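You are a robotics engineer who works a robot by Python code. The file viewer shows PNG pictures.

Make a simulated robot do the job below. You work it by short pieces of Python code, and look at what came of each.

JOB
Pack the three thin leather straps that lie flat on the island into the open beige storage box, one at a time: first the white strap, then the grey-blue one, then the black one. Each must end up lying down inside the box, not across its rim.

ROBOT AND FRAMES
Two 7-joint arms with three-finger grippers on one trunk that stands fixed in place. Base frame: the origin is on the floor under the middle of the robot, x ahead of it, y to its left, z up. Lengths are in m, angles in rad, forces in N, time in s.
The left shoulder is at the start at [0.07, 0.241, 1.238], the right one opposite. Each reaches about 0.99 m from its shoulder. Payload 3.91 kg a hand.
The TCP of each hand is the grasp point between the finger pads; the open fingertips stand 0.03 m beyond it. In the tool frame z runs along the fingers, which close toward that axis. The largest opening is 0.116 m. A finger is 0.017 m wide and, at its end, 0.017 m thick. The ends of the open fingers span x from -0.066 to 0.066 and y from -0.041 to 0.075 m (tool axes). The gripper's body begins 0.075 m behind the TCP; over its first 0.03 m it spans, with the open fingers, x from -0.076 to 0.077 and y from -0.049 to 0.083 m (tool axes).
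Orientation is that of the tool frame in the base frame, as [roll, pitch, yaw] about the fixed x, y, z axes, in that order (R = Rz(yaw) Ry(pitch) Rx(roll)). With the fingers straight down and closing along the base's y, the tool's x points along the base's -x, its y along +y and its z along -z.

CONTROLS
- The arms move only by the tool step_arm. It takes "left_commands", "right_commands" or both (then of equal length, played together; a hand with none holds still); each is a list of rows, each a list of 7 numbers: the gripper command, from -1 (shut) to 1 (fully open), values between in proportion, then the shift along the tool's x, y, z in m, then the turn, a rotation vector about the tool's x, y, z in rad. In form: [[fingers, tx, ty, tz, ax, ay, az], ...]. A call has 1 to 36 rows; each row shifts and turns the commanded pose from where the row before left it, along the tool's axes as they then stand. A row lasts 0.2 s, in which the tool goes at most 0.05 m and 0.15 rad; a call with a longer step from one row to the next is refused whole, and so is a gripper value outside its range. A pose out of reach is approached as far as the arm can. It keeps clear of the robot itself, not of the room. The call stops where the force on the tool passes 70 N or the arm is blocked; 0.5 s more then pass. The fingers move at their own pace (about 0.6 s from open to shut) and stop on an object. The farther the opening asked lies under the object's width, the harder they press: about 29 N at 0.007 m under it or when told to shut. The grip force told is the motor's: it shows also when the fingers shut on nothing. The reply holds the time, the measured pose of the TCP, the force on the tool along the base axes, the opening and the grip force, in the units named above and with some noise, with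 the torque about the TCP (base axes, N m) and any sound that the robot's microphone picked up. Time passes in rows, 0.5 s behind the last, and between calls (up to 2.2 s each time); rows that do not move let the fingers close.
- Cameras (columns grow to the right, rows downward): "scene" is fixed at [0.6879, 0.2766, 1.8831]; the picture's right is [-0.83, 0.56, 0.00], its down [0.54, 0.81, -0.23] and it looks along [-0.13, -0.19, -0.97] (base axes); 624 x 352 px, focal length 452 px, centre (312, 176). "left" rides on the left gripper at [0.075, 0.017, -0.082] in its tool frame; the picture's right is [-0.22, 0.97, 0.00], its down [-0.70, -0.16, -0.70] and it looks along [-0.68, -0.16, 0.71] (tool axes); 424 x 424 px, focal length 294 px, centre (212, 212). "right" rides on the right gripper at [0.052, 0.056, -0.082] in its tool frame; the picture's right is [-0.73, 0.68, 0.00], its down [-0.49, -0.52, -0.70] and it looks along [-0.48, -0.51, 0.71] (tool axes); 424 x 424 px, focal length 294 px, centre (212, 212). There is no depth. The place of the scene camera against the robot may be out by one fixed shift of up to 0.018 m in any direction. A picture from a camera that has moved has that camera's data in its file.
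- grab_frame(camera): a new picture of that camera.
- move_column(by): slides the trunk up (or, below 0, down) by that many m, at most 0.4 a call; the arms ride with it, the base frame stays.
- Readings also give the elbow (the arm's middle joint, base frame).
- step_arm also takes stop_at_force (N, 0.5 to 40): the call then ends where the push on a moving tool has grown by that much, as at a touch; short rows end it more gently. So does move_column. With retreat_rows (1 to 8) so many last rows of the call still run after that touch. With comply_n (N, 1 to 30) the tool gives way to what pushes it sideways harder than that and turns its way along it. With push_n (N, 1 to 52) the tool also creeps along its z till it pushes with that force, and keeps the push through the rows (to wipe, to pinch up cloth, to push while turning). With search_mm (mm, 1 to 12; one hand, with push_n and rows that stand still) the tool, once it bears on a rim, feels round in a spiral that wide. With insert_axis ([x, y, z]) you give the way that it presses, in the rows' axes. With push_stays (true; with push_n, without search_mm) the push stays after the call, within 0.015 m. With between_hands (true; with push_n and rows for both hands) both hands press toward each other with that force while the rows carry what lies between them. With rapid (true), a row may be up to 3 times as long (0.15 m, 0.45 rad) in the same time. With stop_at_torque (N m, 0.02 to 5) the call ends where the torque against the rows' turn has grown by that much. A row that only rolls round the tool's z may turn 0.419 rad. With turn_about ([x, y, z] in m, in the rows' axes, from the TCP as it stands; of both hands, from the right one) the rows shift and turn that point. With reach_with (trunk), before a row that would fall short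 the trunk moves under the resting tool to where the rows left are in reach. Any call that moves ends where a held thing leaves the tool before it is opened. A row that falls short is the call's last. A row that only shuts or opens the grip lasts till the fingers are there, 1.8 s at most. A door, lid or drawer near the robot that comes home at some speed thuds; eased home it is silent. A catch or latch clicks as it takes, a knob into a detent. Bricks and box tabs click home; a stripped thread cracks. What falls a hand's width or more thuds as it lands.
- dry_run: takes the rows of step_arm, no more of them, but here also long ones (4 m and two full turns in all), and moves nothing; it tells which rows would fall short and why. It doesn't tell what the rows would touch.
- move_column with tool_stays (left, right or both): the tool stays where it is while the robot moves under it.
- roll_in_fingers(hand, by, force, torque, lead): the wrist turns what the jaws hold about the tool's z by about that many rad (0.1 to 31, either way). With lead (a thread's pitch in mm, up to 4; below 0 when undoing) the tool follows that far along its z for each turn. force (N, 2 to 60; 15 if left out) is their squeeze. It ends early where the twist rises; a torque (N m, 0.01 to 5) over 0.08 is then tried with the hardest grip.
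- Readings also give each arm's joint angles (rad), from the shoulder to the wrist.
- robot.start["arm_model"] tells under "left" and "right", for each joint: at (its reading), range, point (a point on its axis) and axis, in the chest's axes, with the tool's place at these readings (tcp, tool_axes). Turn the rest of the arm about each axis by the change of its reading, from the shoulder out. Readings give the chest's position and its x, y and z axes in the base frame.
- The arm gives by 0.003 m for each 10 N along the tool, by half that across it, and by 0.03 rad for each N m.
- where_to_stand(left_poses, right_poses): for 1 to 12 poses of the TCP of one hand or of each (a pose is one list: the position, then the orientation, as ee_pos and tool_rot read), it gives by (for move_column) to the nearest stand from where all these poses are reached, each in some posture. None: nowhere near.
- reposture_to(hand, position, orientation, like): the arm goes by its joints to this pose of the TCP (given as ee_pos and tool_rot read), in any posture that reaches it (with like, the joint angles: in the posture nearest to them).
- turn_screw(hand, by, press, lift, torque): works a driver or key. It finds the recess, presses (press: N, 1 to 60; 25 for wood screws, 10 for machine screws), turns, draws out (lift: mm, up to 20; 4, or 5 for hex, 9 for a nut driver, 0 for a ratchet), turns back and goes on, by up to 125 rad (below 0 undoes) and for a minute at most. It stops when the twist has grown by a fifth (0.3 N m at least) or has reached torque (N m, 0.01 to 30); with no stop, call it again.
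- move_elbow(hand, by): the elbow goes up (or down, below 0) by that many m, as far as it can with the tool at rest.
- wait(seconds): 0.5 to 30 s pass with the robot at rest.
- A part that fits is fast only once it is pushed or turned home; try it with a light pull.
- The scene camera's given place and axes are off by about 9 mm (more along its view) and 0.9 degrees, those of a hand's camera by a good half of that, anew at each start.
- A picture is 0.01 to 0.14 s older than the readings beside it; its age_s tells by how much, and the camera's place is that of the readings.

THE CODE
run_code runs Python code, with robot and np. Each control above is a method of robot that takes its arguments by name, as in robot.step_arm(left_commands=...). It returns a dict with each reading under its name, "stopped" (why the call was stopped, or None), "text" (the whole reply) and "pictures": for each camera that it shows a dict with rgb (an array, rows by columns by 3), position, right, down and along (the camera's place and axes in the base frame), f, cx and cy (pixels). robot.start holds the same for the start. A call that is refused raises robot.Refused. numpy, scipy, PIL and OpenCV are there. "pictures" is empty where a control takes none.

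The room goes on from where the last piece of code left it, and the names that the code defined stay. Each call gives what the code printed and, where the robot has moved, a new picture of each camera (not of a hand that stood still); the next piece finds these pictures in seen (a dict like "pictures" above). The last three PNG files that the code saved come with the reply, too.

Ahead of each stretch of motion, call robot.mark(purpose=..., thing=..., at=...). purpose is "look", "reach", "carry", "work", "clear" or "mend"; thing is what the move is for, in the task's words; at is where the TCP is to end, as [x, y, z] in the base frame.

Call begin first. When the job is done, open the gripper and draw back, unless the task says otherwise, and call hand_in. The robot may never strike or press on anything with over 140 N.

Request:
begin()

```text
The code runs in /workdir/runs/start0.
time: 0.0
left_ee_pos: [0.5918, 0.3958, 1.1795]
left_tool_rot: [-3.139, 0.001, 3.141]
left_wrist_force: [0.2, 0.2, 0.9]
left_moment: [0.01, 0.01, -0.01]
left_grip_width: 0.1156
left_grip_force: 0.1
left_joint angles: [2.695, -0.012, -0.384, 1.648, 0.552, -1.279, -0.08]
left_elbow: [0.2568, 0.249, 1.5584]
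right_ee_pos: [0.434, -0.0255, 1.2397]
right_tool_rot: [-3.141, -0.003, 3.141]
right_wrist_force: [0.1, -0.2, 0.3]
right_moment: [-0.03, -0.01, -0.03]
right_grip_width: 0.116
right_grip_force: 0.0
right_joint angles: [2.395, 0.52, 1.3, 1.963, 1.728, 1.787, -2.388]
right_elbow: [0.3061, -0.3967, 1.477]
trunk travel left (down, up): [-0.775, 0.065]
chest position: [0.0045, 0.0015, 1.2375]
chest axes: [[1.0, 0.0004, -0.0037], [-0.0004, 1.0, -0.0004], [0.0037, 0.0004, 1.0]]
at 0 s; pictures: scene, right, left
```

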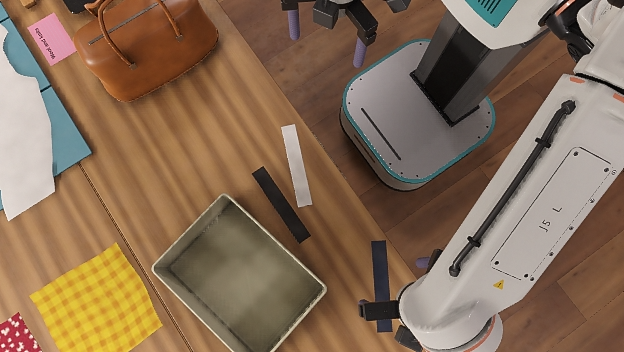

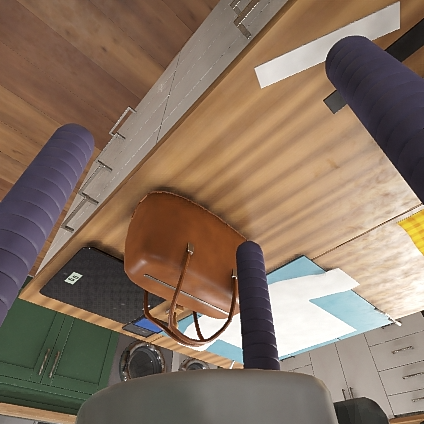

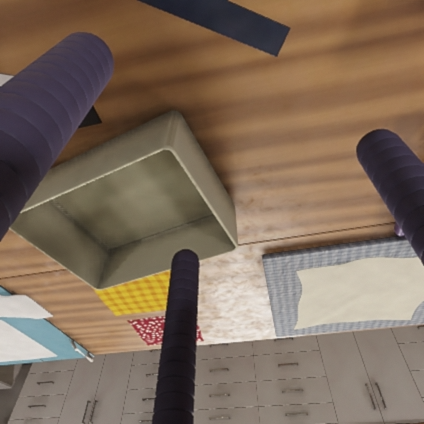

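```python
from PIL import Image
import json
S=robot.start
print(S.keys())
for k,p in S['pictures'].items():
    print(k,{a:b for a,b in p.items() if a!='rgb'})
    Image.fromarray(p['rgb']).resize((p['rgb'].shape[1]*3,p['rgb'].shape[0]*3),Image.LANCZOS).save(f'{k}0.png')
print(S['arm_model'])
print(S['text'])
```

```text
dict_keys(['stopped', 'text', 'time', 'left_ee_pos', 'left_tool_rot', 'left_wrist_force', 'left_moment', 'left_grip_width', 'left_grip_force', 'left_joint angles', 'left_elbow', 'right_ee_pos', 'right_tool_rot', 'right_wrist_force', 'right_moment', 'right_grip_width', 'right_grip_force', 'right_joint angles', 'right_elbow', 'trunk travel left (down, up)', 'chest position', 'chest axes', 'pictures', 'arm_model'])
scene {'position': array([0.6879, 0.2766, 1.8831]), 'right': array([-0.8287,  0.5597,  0.    ]), 'down': array([ 0.5445,  0.8062, -0.2317]), 'along': array([-0.1297, -0.192 , -0.9728]), 'f': 451.9, 'cx': 312.0, 'cy': 176.0, 'age_s': 0.099}
right {'position': array([0.3825, 0.0298, 1.3217]), 'right': array([ 0.7316,  0.6817, -0.0015]), 'down': array([ 0.4883, -0.5226,  0.6988]), 'along': array([ 0.4756, -0.512 , -0.7153]), 'f': 293.6, 'cx': 212.0, 'cy': 212.0, 'age_s': 0.043}
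left {'position': array([0.5164, 0.4127, 1.2616]), 'right': array([2.230e-01, 9.748e-01, 3.000e-04]), 'down': array([ 0.6965, -0.1596,  0.6997]), 'along': array([ 0.6821, -0.1558, -0.7145]), 'f': 293.6, 'cx': 212.0, 'cy': 212.0, 'age_s': 0.035}
{'left': {'at': [2.69531, -0.01222, -0.38327, 1.64707, 0.5524, -1.2788, -0.07976], 'range': [[-1.15192, 2.96706], [-0.40143, 2.56563], [-2.56563, 2.56563], [0.03491, 2.51327], [-2.86234, 2.86234], [-2.86234, 2.86234], [-3.00197, 3.00197]], 'point': [[0.0654, 0.1646, 0.0007], [0.0654, 0.2405, 0.0007], [0.1129, 0.2391, 0.1011], [0.2512, 0.2479, 0.3224], [0.3676, 0.2951, 0.2933], [0.581, 0.3943, 0.1712], [0.5814, 0.3943, 0.1162]], 'axis': [[0.0, -1.0, -0.0004], [-0.9037, -0.0002, 0.4282], [-0.4282, 0.0127, -0.9036], [-0.3331, 0.9273, 0.1708], [-0.805, -0.374, 0.4606], [0.066, -0.8634, 0.5002], [-0.0066, -0.0005, 1.0]], 'slides': [False, False, False, False, False, False, False], 'tcp': [0.5825, 0.3944, -0.0538], 'tool_axes': [[-1.0, -0.0004, -0.0066], [-0.0004, 1.0, 0.0005], [0.0066, 0.0005, -1.0]]}, 'right': {'at': [2.39494, 0.51976, 1.29957, 1.96419, 1.72718, 1.78774, -2.38691], 'range': [[-1.15192, 2.96706], [-0.40143, 2.56563], [-2.56563, 2.56563], [0.03491, 2.51327], [-2.86234, 2.86234], [-2.86234, 2.86234], [-3.00197, 3.00197]], 'point': [[0.0654, -0.1656, 0.0005], [0.0654, -0.2415, 0.0005], [0.1306, -0.2967, 0.0715], [0.2996, -0.3982, 0.2426], [0.3557, -0.2826, 0.2532], [0.4236, -0.0274, 0.2303], [0.424, -0.0273, 0.1753]], 'axis': [[0.0, -1.0, -0.0004], [0.7365, 0.0003, -0.6764], [0.5871, -0.4969, 0.6391], [-0.6196, 0.2322, 0.7498], [0.2561, 0.9628, -0.0865], [-0.59, 0.6313, -0.5033], [0.0062, 0.0008, -1.0]], 'slides': [False, False, False, False, False, False, False], 'tcp': [0.425, -0.0272, 0.0053], 'tool_axes': [[-1.0, 0.0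, -0.0062], [0.0, 1.0, 0.0008], [0.0062, 0.0008, -1.0]]}}
time: 0.0
left_ee_pos: [0.5918, 0.3958, 1.1795]
left_tool_rot: [-3.139, 0.001, 3.141]
left_wrist_force: [0.2, 0.2, 0.9]
left_moment: [0.01, 0.01, -0.01]
left_grip_width: 0.1156
left_grip_force: 0.1
left_joint angles: [2.695, -0.012, -0.384, 1.648, 0.552, -1.279, -0.08]
left_elbow: [0.2568, 0.249, 1.5584]
right_ee_pos: [0.434, -0.0255, 1.2397]
right_tool_rot: [-3.141, -0.003, 3.141]
right_wrist_force: [0.1, -0.2, 0.3]
right_moment: [-0.03, -0.01, -0.03]
right_grip_width: 0.116
right_grip_force: 0.0
right_joint angles: [2.395, 0.52, 1.3, 1.963, 1.728, 1.787, -2.388]
right_elbow: [0.3061, -0.3967, 1.477]
trunk travel left (down, up): [-0.775, 0.065]
chest position: [0.0045, 0.0015, 1.2375]
chest axes: [[1.0, 0.0004, -0.0037], [-0.0004, 1.0, -0.0004], [0.0037, 0.0004, 1.0]]
at 0 s; pictures: scene0.png, right0.png, left0.png
```

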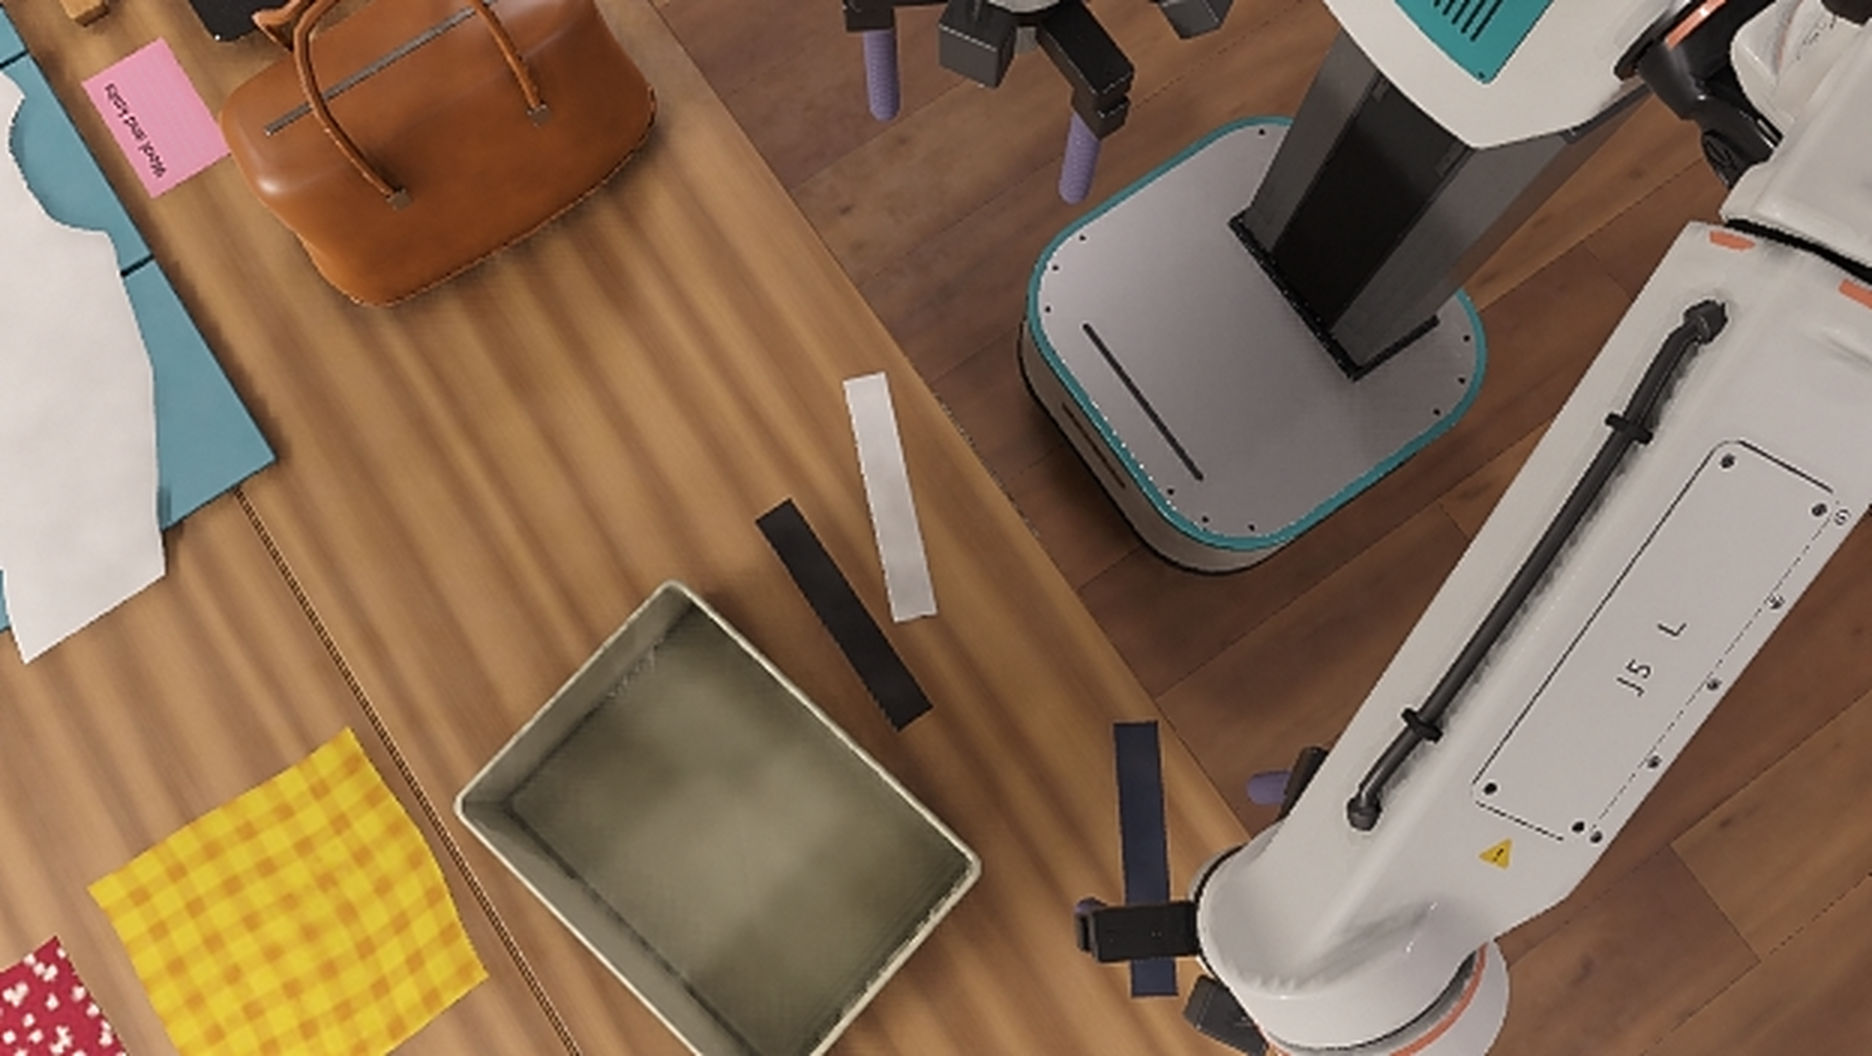

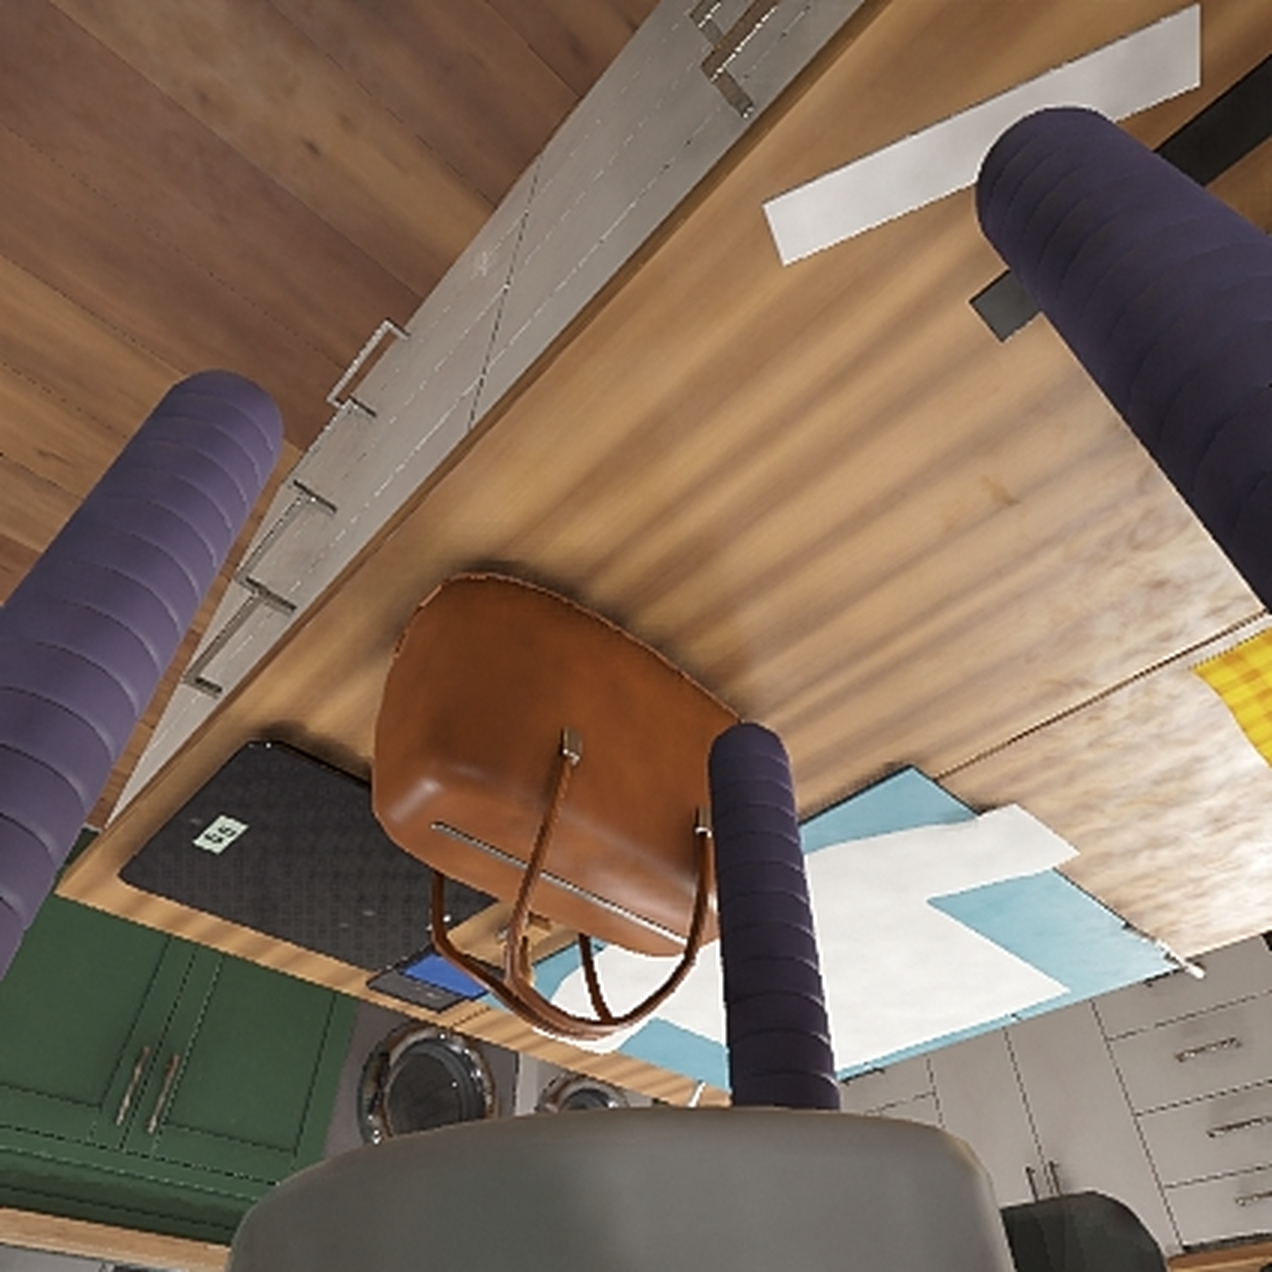

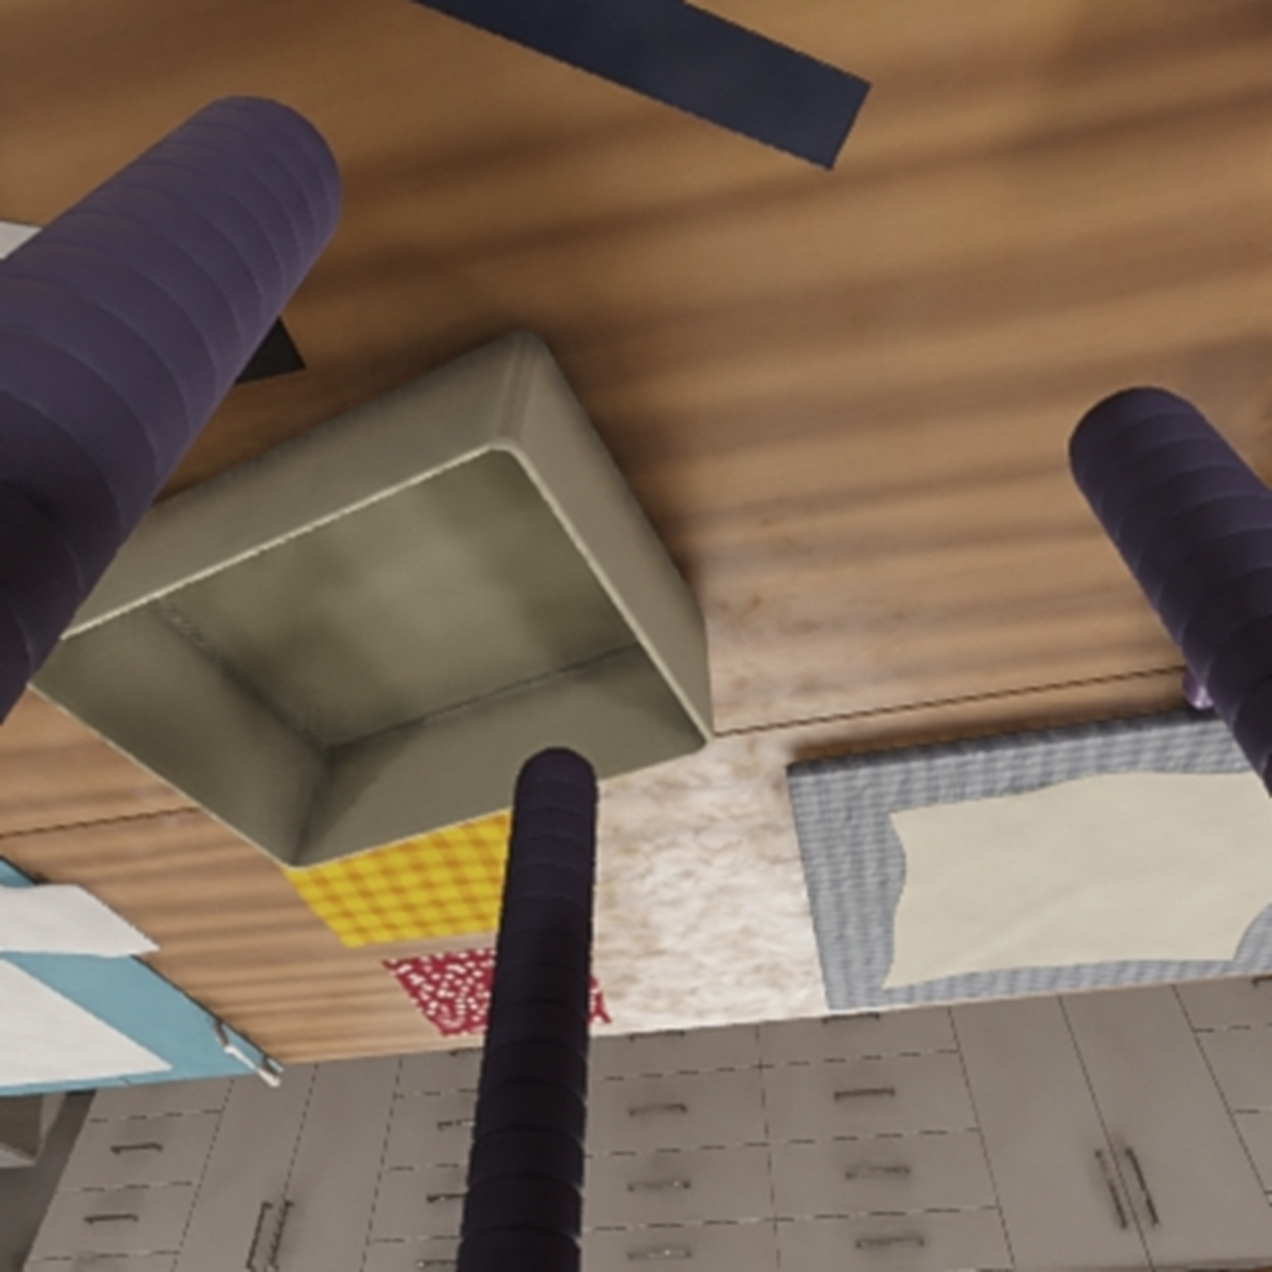

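```python
from scipy.spatial.transform import Rotation as Rot
def ray(p,u,v):
    d=np.array(p['along'])+np.array(p['right'])*(u-p['cx'])/p['f']+np.array(p['down'])*(v-p['cy'])/p['f']
    return np.array(p['position']),d/np.linalg.norm(d)
def tri(*rs):
    A=np.zeros((3,3));b=np.zeros(3)
    for o,d in rs:
        M=np.eye(3)-np.outer(d,d);A+=M;b+=M@o
    x=np.linalg.solve(A,b)
    return x,[np.linalg.norm(np.cross(x-o,d)) for o,d in rs]
def onz(p,u,v,z):
    o,d=ray(p,u,v);return o+d*(z-o[2])/d[2]
def proj(p,x):
    d=np.array(x)-p['position'];z=d@p['along']
    return np.array([p['cx']+p['f']*(d@p['right'])/z,p['cy']+p['f']*(d@p['down'])/z])
P0=S['pictures']
sc,ri,le=P0['scene'],P0['right'],P0['left']
cor={'w1':((844,381),ri,(785,266)),'w2':((885,373),ri,(763,206)),'w3':((936,614),ri,(1199,3)),'w4':((895,622),ri,(1200,87)),
'b1':((1133,995),le,(832,170)),'b2':((1177,995),le,(871,85)),'k1':((756,521),ri,(1003,342)),'k2':((790,498),ri,(969,302)),'k3':((899,731),le,(305,368)),
'box1':((979,866),le,(505,443)),'box2':((457,805),le,(295,866)),'teal':((275,460),ri,(912,765)),'yel':((349,728),ri,(1195,668)),'shirt':((25,663),ri,(1080,853)),'shirtL':((25,663),le,(158,948))}
for k,(a,c,b) in cor.items():
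    x,e=tri(ray(sc,a[0]/3,a[1]/3),ray(c,b[0]/3,b[1]/3));print(k,x.round(4),np.round(e,4))
```

```text
w1 [ 0.5493 -0.0486  0.8991] [0.0043 0.0043]
w2 [ 0.5202 -0.0366  0.9015] [0.0035 0.0035]
w3 [0.5921 0.1354 0.8909] [0.0003 0.0003]
w4 [0.6209 0.1232 0.8923] [0.0001 0.0001]
b1 [0.6311 0.4448 0.9143] [0.0144 0.0144]
b2 [0.606  0.4593 0.922 ] [0.0134 0.0134]
k1 [0.6641 0.003  0.8907] [0.0027 0.0027]
k2 [0.6331 0.0024 0.8905] [0.0029 0.0029]
k3 [0.672  0.1996 0.8654] [0.0143 0.0143]
box1 [0.6765 0.3119 0.9701] [0.0133 0.0133]
box2 [0.9412 0.084  0.9666] [0.0118 0.0118]
teal [ 0.946  -0.2465  0.8783] [0.0046 0.0046]
yel [ 0.9955 -0.0352  0.8805] [0.0022 0.0022]
shirt [ 1.1747 -0.2154  0.8756] [0.0013 0.0013]
shirtL [ 1.1816 -0.2104  0.8741] [0.0093 0.0093]
at 0 s; pictures: none, as the robot has not moved
```

```python
def avg(cam,n=6):
    ps=[robot.grab_frame(camera=cam)['pictures'][cam] for _ in range(n)]
    p=dict(ps[-1]);p['rgb']=np.mean([q['rgb'] for q in ps],0).astype(np.uint8);return p
def crop(p,box,s,name,gamma=1.0):
    a=(255*(p['rgb']/255.)**gamma).astype(np.uint8)
    im=Image.fromarray(a).crop(box);im.resize((im.width*s,im.height*s),Image.BICUBIC).save(name)
scA=avg('scene',4)
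crop(scA,(230,110,350,260),8,'a.png',0.8)
crop(scA,(340,225,460,352),8,'b.png',0.7)
crop(scA,(260,0,430,90),8,'c.png',0.7)
for z in (0.88,0.89,0.90):
    print(z)
    for n,pts in dict(white=[(844,381),(885,373),(936,614),(895,622)],black=[(756,521),(790,498),(933,708),(899,731)],blue=[(1114,723),(1157,721),(1177,995),(1133,995)],edge=[(650,0),(1245,835)]).items():
        X=np.array([onz(sc,u/3,v/3,z) for u,v in pts]);print(n,X[:,:2].round(3).tolist(),np.linalg.norm(X-np.roll(X,1,0),axis=1).round(3))
```

```text
0.88
white [[0.548, -0.059], [0.517, -0.047], [0.591, 0.134], [0.62, 0.121]] [0.195 0.033 0.195 0.031]
black [[0.665, -0.003], [0.633, -0.003], [0.632, 0.19], [0.662, 0.19]] [0.193 0.031 0.194 0.03 ]
blue [[0.528, 0.274], [0.501, 0.291], [0.603, 0.453], [0.628, 0.436]] [0.19  0.032 0.192 0.031]
edge [[0.498, -0.433], [0.497, 0.392]] [0.825 0.825]
0.89
white [[0.549, -0.056], [0.519, -0.044], [0.592, 0.135], [0.621, 0.123]] [0.193 0.032 0.193 0.031]
black [[0.665, 0.0], [0.634, -0.001], [0.633, 0.191], [0.663, 0.191]] [0.191 0.031 0.192 0.03 ]
blue [[0.53, 0.274], [0.503, 0.29], [0.604, 0.451], [0.629, 0.434]] [0.188 0.031 0.19  0.031]
edge [[0.5, -0.426], [0.499, 0.391]] [0.817 0.817]
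0.9
white [[0.55, -0.053], [0.521, -0.04], [0.593, 0.136], [0.621, 0.124]] [0.191 0.032 0.191 0.031]
black [[0.665, 0.003], [0.635, 0.002], [0.633, 0.192], [0.663, 0.192]] [0.189 0.031 0.19  0.03 ]
blue [[0.531, 0.274], [0.505, 0.29], [0.604, 0.45], [0.629, 0.433]] [0.186 0.031 0.188 0.03 ]
edge [[0.502, -0.419], [0.501, 0.39]] [0.808 0.808]
at 0 s; pictures: a.png, b.png, c.png
```

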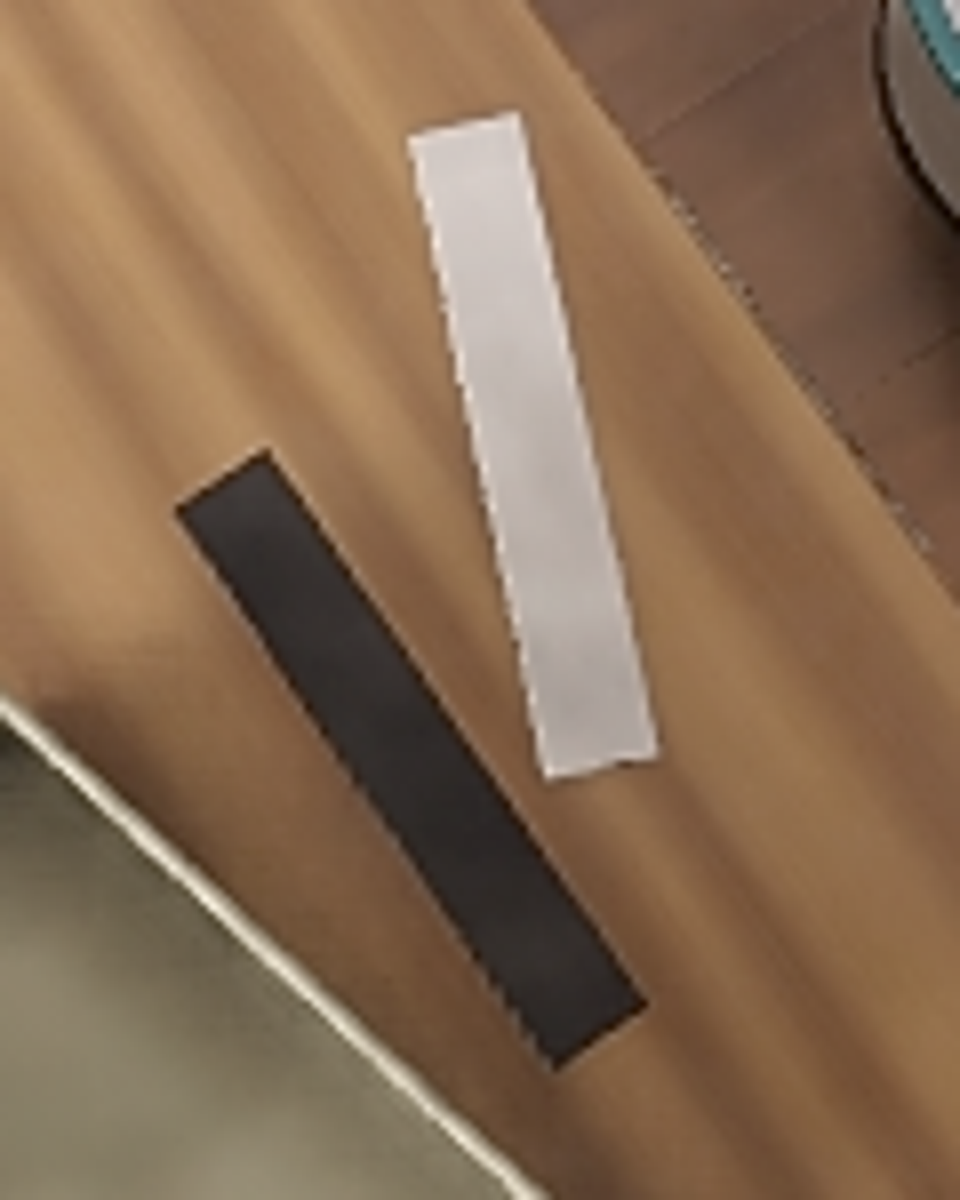

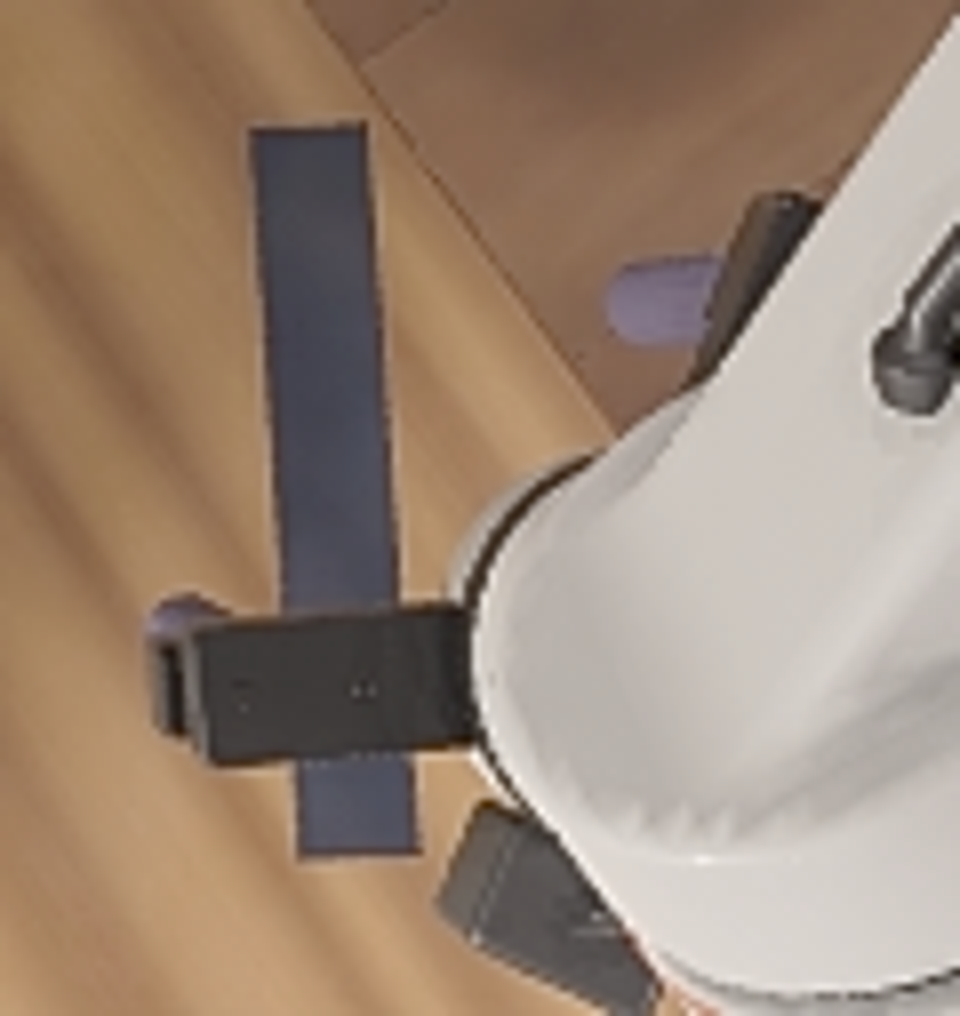

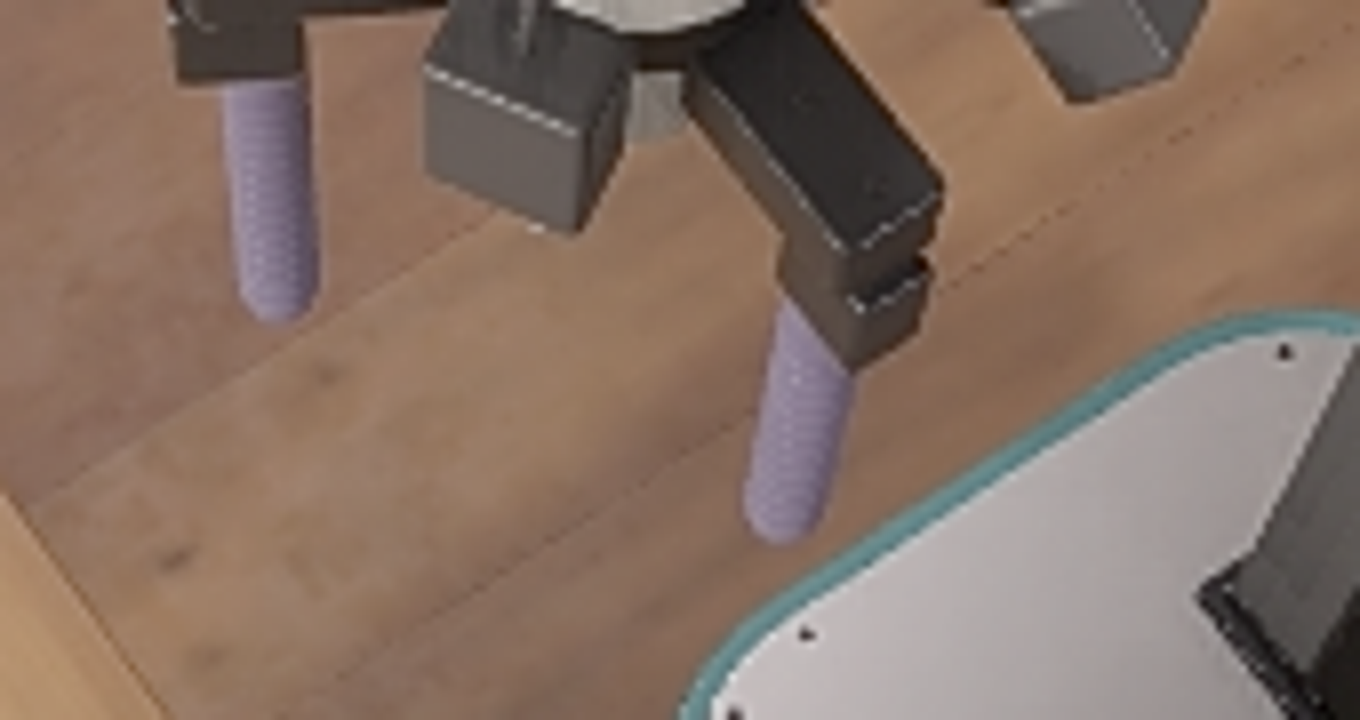

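```python
import cv2
def pose(r,h):
    return np.array(r[h+'_ee_pos']),Rot.from_euler('xyz',r[h+'_tool_rot']).as_matrix()
def tips(w,z=0.0215):
    r=w/2+0.0085
    return np.array([[0,r,z],[r*0.866,-r/2,z],[-r*0.866,-r/2,z]])
def overlay(p,r,hands,name,s=3):
    im=cv2.resize(p['rgb'],None,fx=s,fy=s,interpolation=cv2.INTER_CUBIC)
    for h in hands:
        x,R=pose(r,h)
        for t in tips(r[h+'_grip_width']):
            X=x+R@t;uv=proj(p,X);d=(X-p['position'])@p['along']
            print(name,h,t.round(3),(uv*s).round(1))
            cv2.circle(im,tuple(int(a) for a in uv*s),int(s*p['f']*0.0085/d),(0,255,0),1)
    Image.fromarray(im).save(name)
overlay(scA,S,['left','right'],'a.png')
overlay(le,S,['left'],'b.png')
overlay(ri,S,['right'],'c.png')
```

```text
a.png left [0.    0.066 0.022] [1300.3 1055. ]
a.png left [ 0.057 -0.033  0.022] [1271.4  822.1]
a.png left [-0.057 -0.033  0.022] [1092.7  950.5]
a.png right [0.    0.066 0.022] [1082.9  202.4]
a.png right [ 0.058 -0.033  0.022] [1063.2   12. ]
a.png right [-0.058 -0.033  0.022] [890.1 117.3]
b.png left [0.    0.066 0.022] [1120.7  427.4]
b.png left [ 0.057 -0.033  0.022] [216.3 149.6]
b.png left [-0.057 -0.033  0.022] [537.4 779.7]
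c.png right [0.    0.066 0.022] [1067.2  132.4]
c.png right [ 0.058 -0.033  0.022] [145.9 416.8]
c.png right [-0.058 -0.033  0.022] [736.3 775.3]
at 0 s; pictures: a.png, b.png, c.png
```

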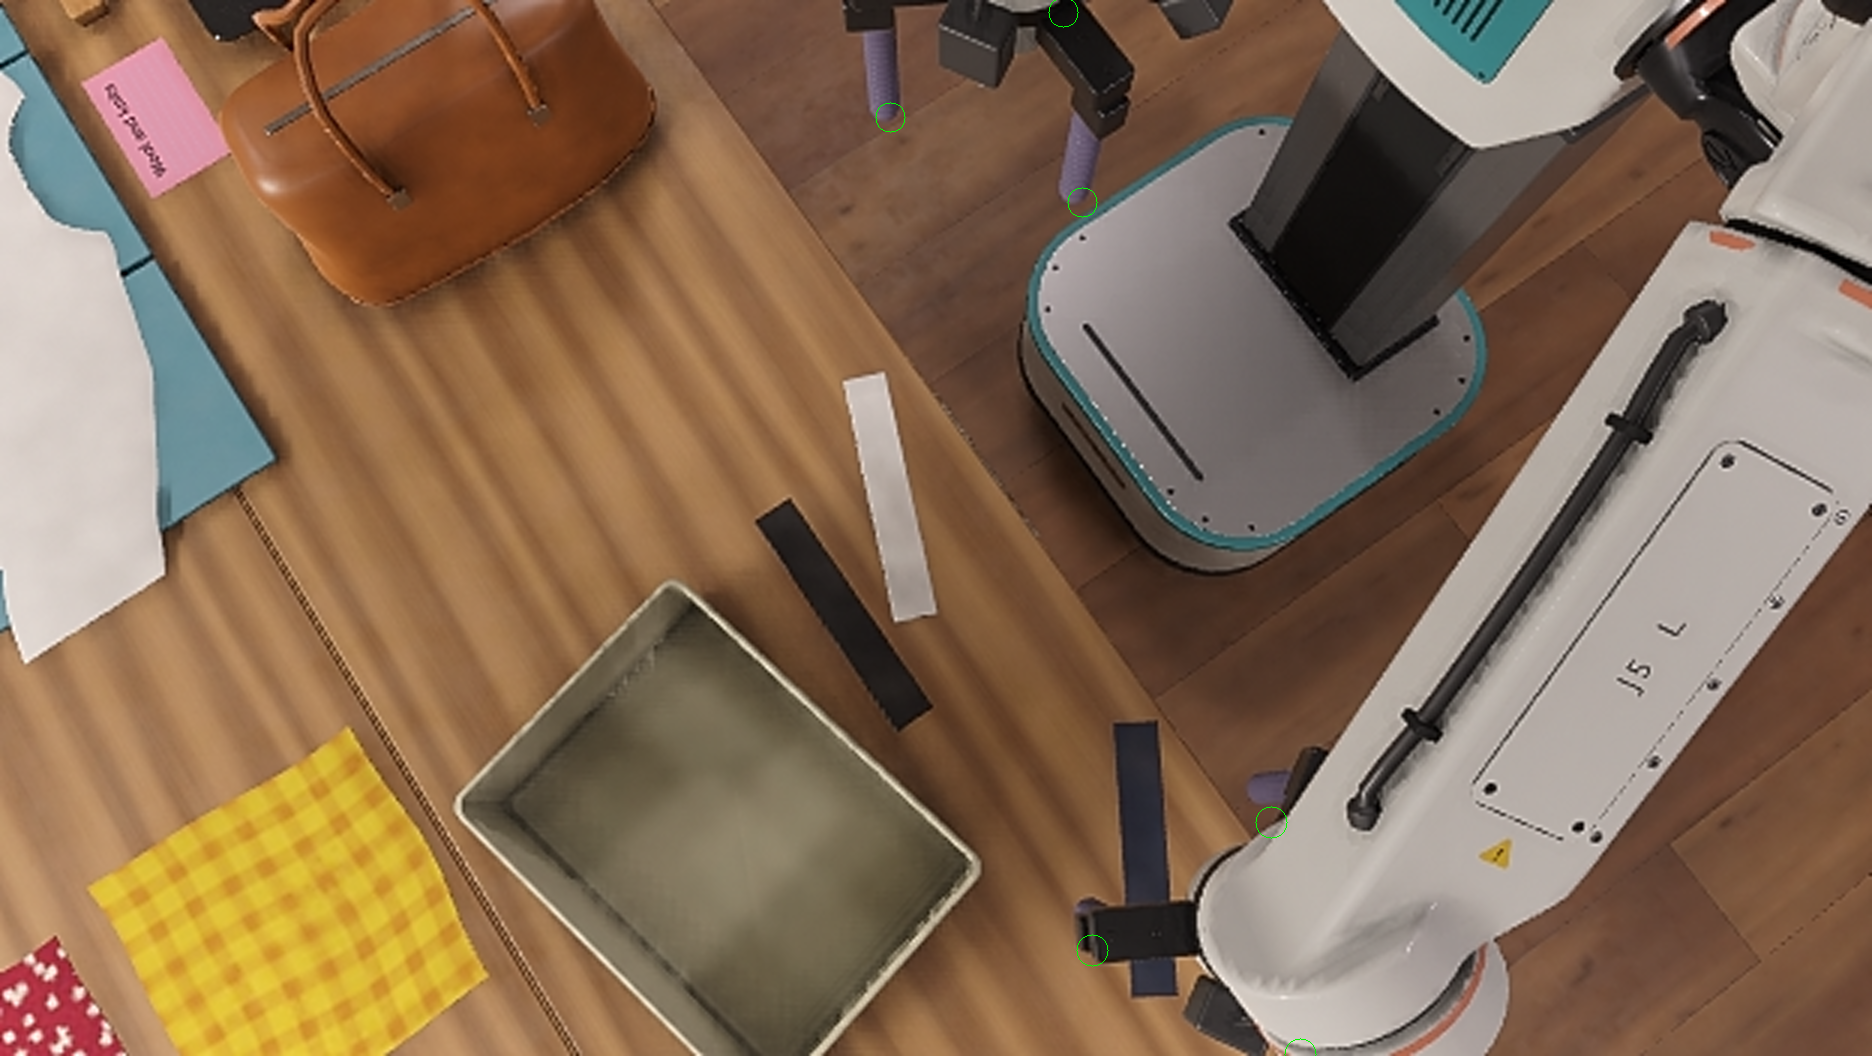

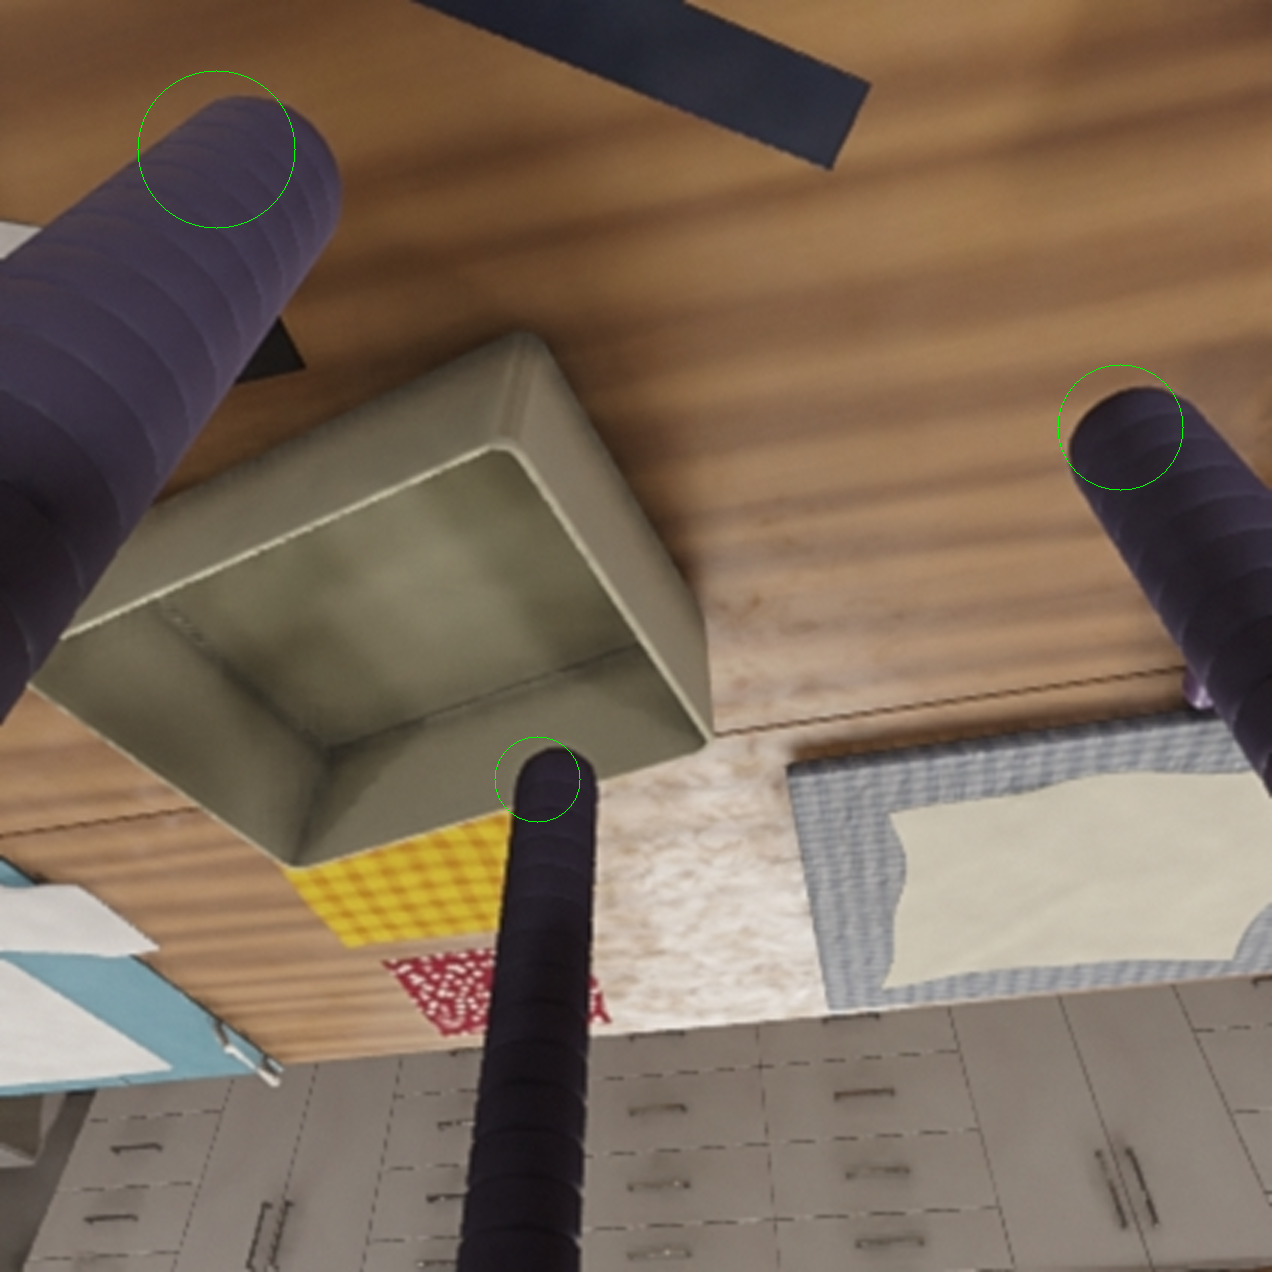

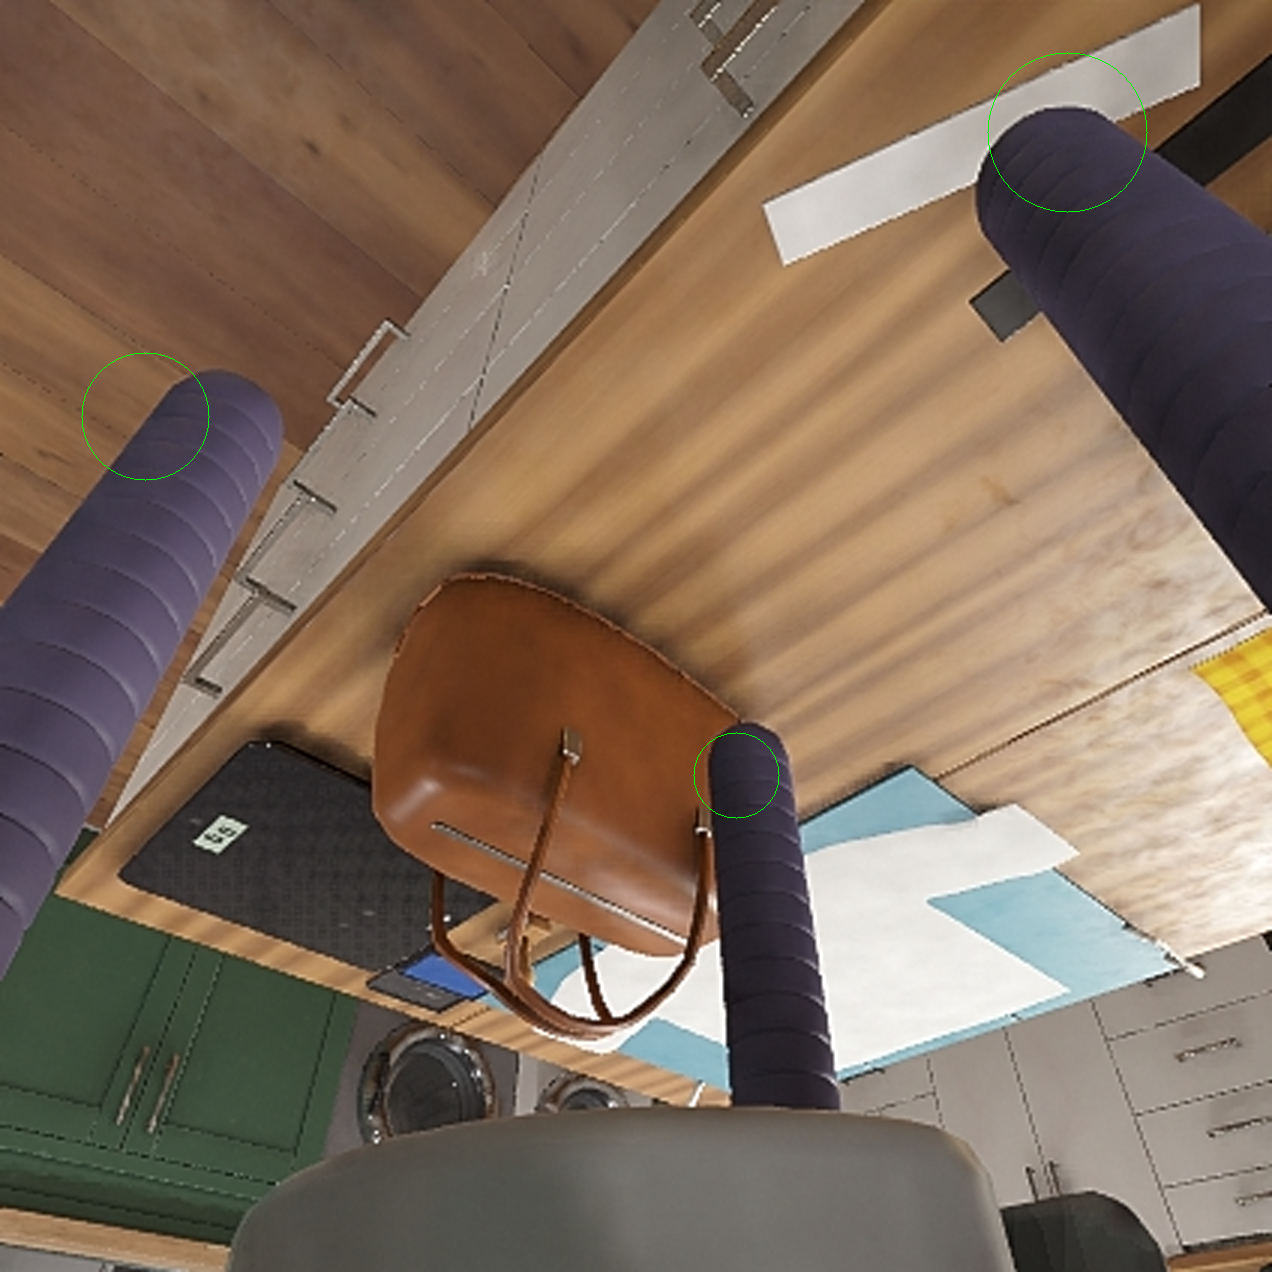

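```python
from scipy.optimize import least_squares
from scipy import ndimage as ndi
leA=avg('left',5);riA=avg('right',5)
def camtool(p,r,h):
    x,R=pose(r,h)
    return R.T@(p['position']-x),R.T@np.array([p['right'],p['down'],p['along']]).T
def fmask(p):
    a=cv2.GaussianBlur(p['rgb'].astype(np.float32),(0,0),0.6)
    m=(a[...,2]>a[...,1]*1.08+1)&(a[...,0]>a[...,1]*1.0)&(a[...,2]>a[...,0]*0.95)
    m=ndi.binary_opening(m,iterations=2);return m
for nm,p in (('left',leA),('right',riA)):
    m=fmask(p);im=p['rgb'].copy();e=m&~ndi.binary_erosion(m);im[e]=(0,255,0)
    Image.fromarray(im).resize((1272,1272),Image.NEAREST).save(nm+'m.png')
print(camtool(le,S,'left'),camtool(ri,S,'right'))
```

```text
(array([ 0.07532786,  0.0166422 , -0.08221879]), array([[-0.22242243, -0.69729382, -0.68147737],
       [ 0.97492851, -0.16099892, -0.15354098],
       [-0.00260524, -0.69858799,  0.71558232]])) (array([ 0.05177853,  0.05522095, -0.08187777]), array([[-0.73119707, -0.48651104, -0.47804711],
       [ 0.68213293, -0.52272544, -0.51129488],
       [-0.00109786, -0.69995301,  0.71417222]]))
at 0 s; pictures: leftm.png, rightm.png
```

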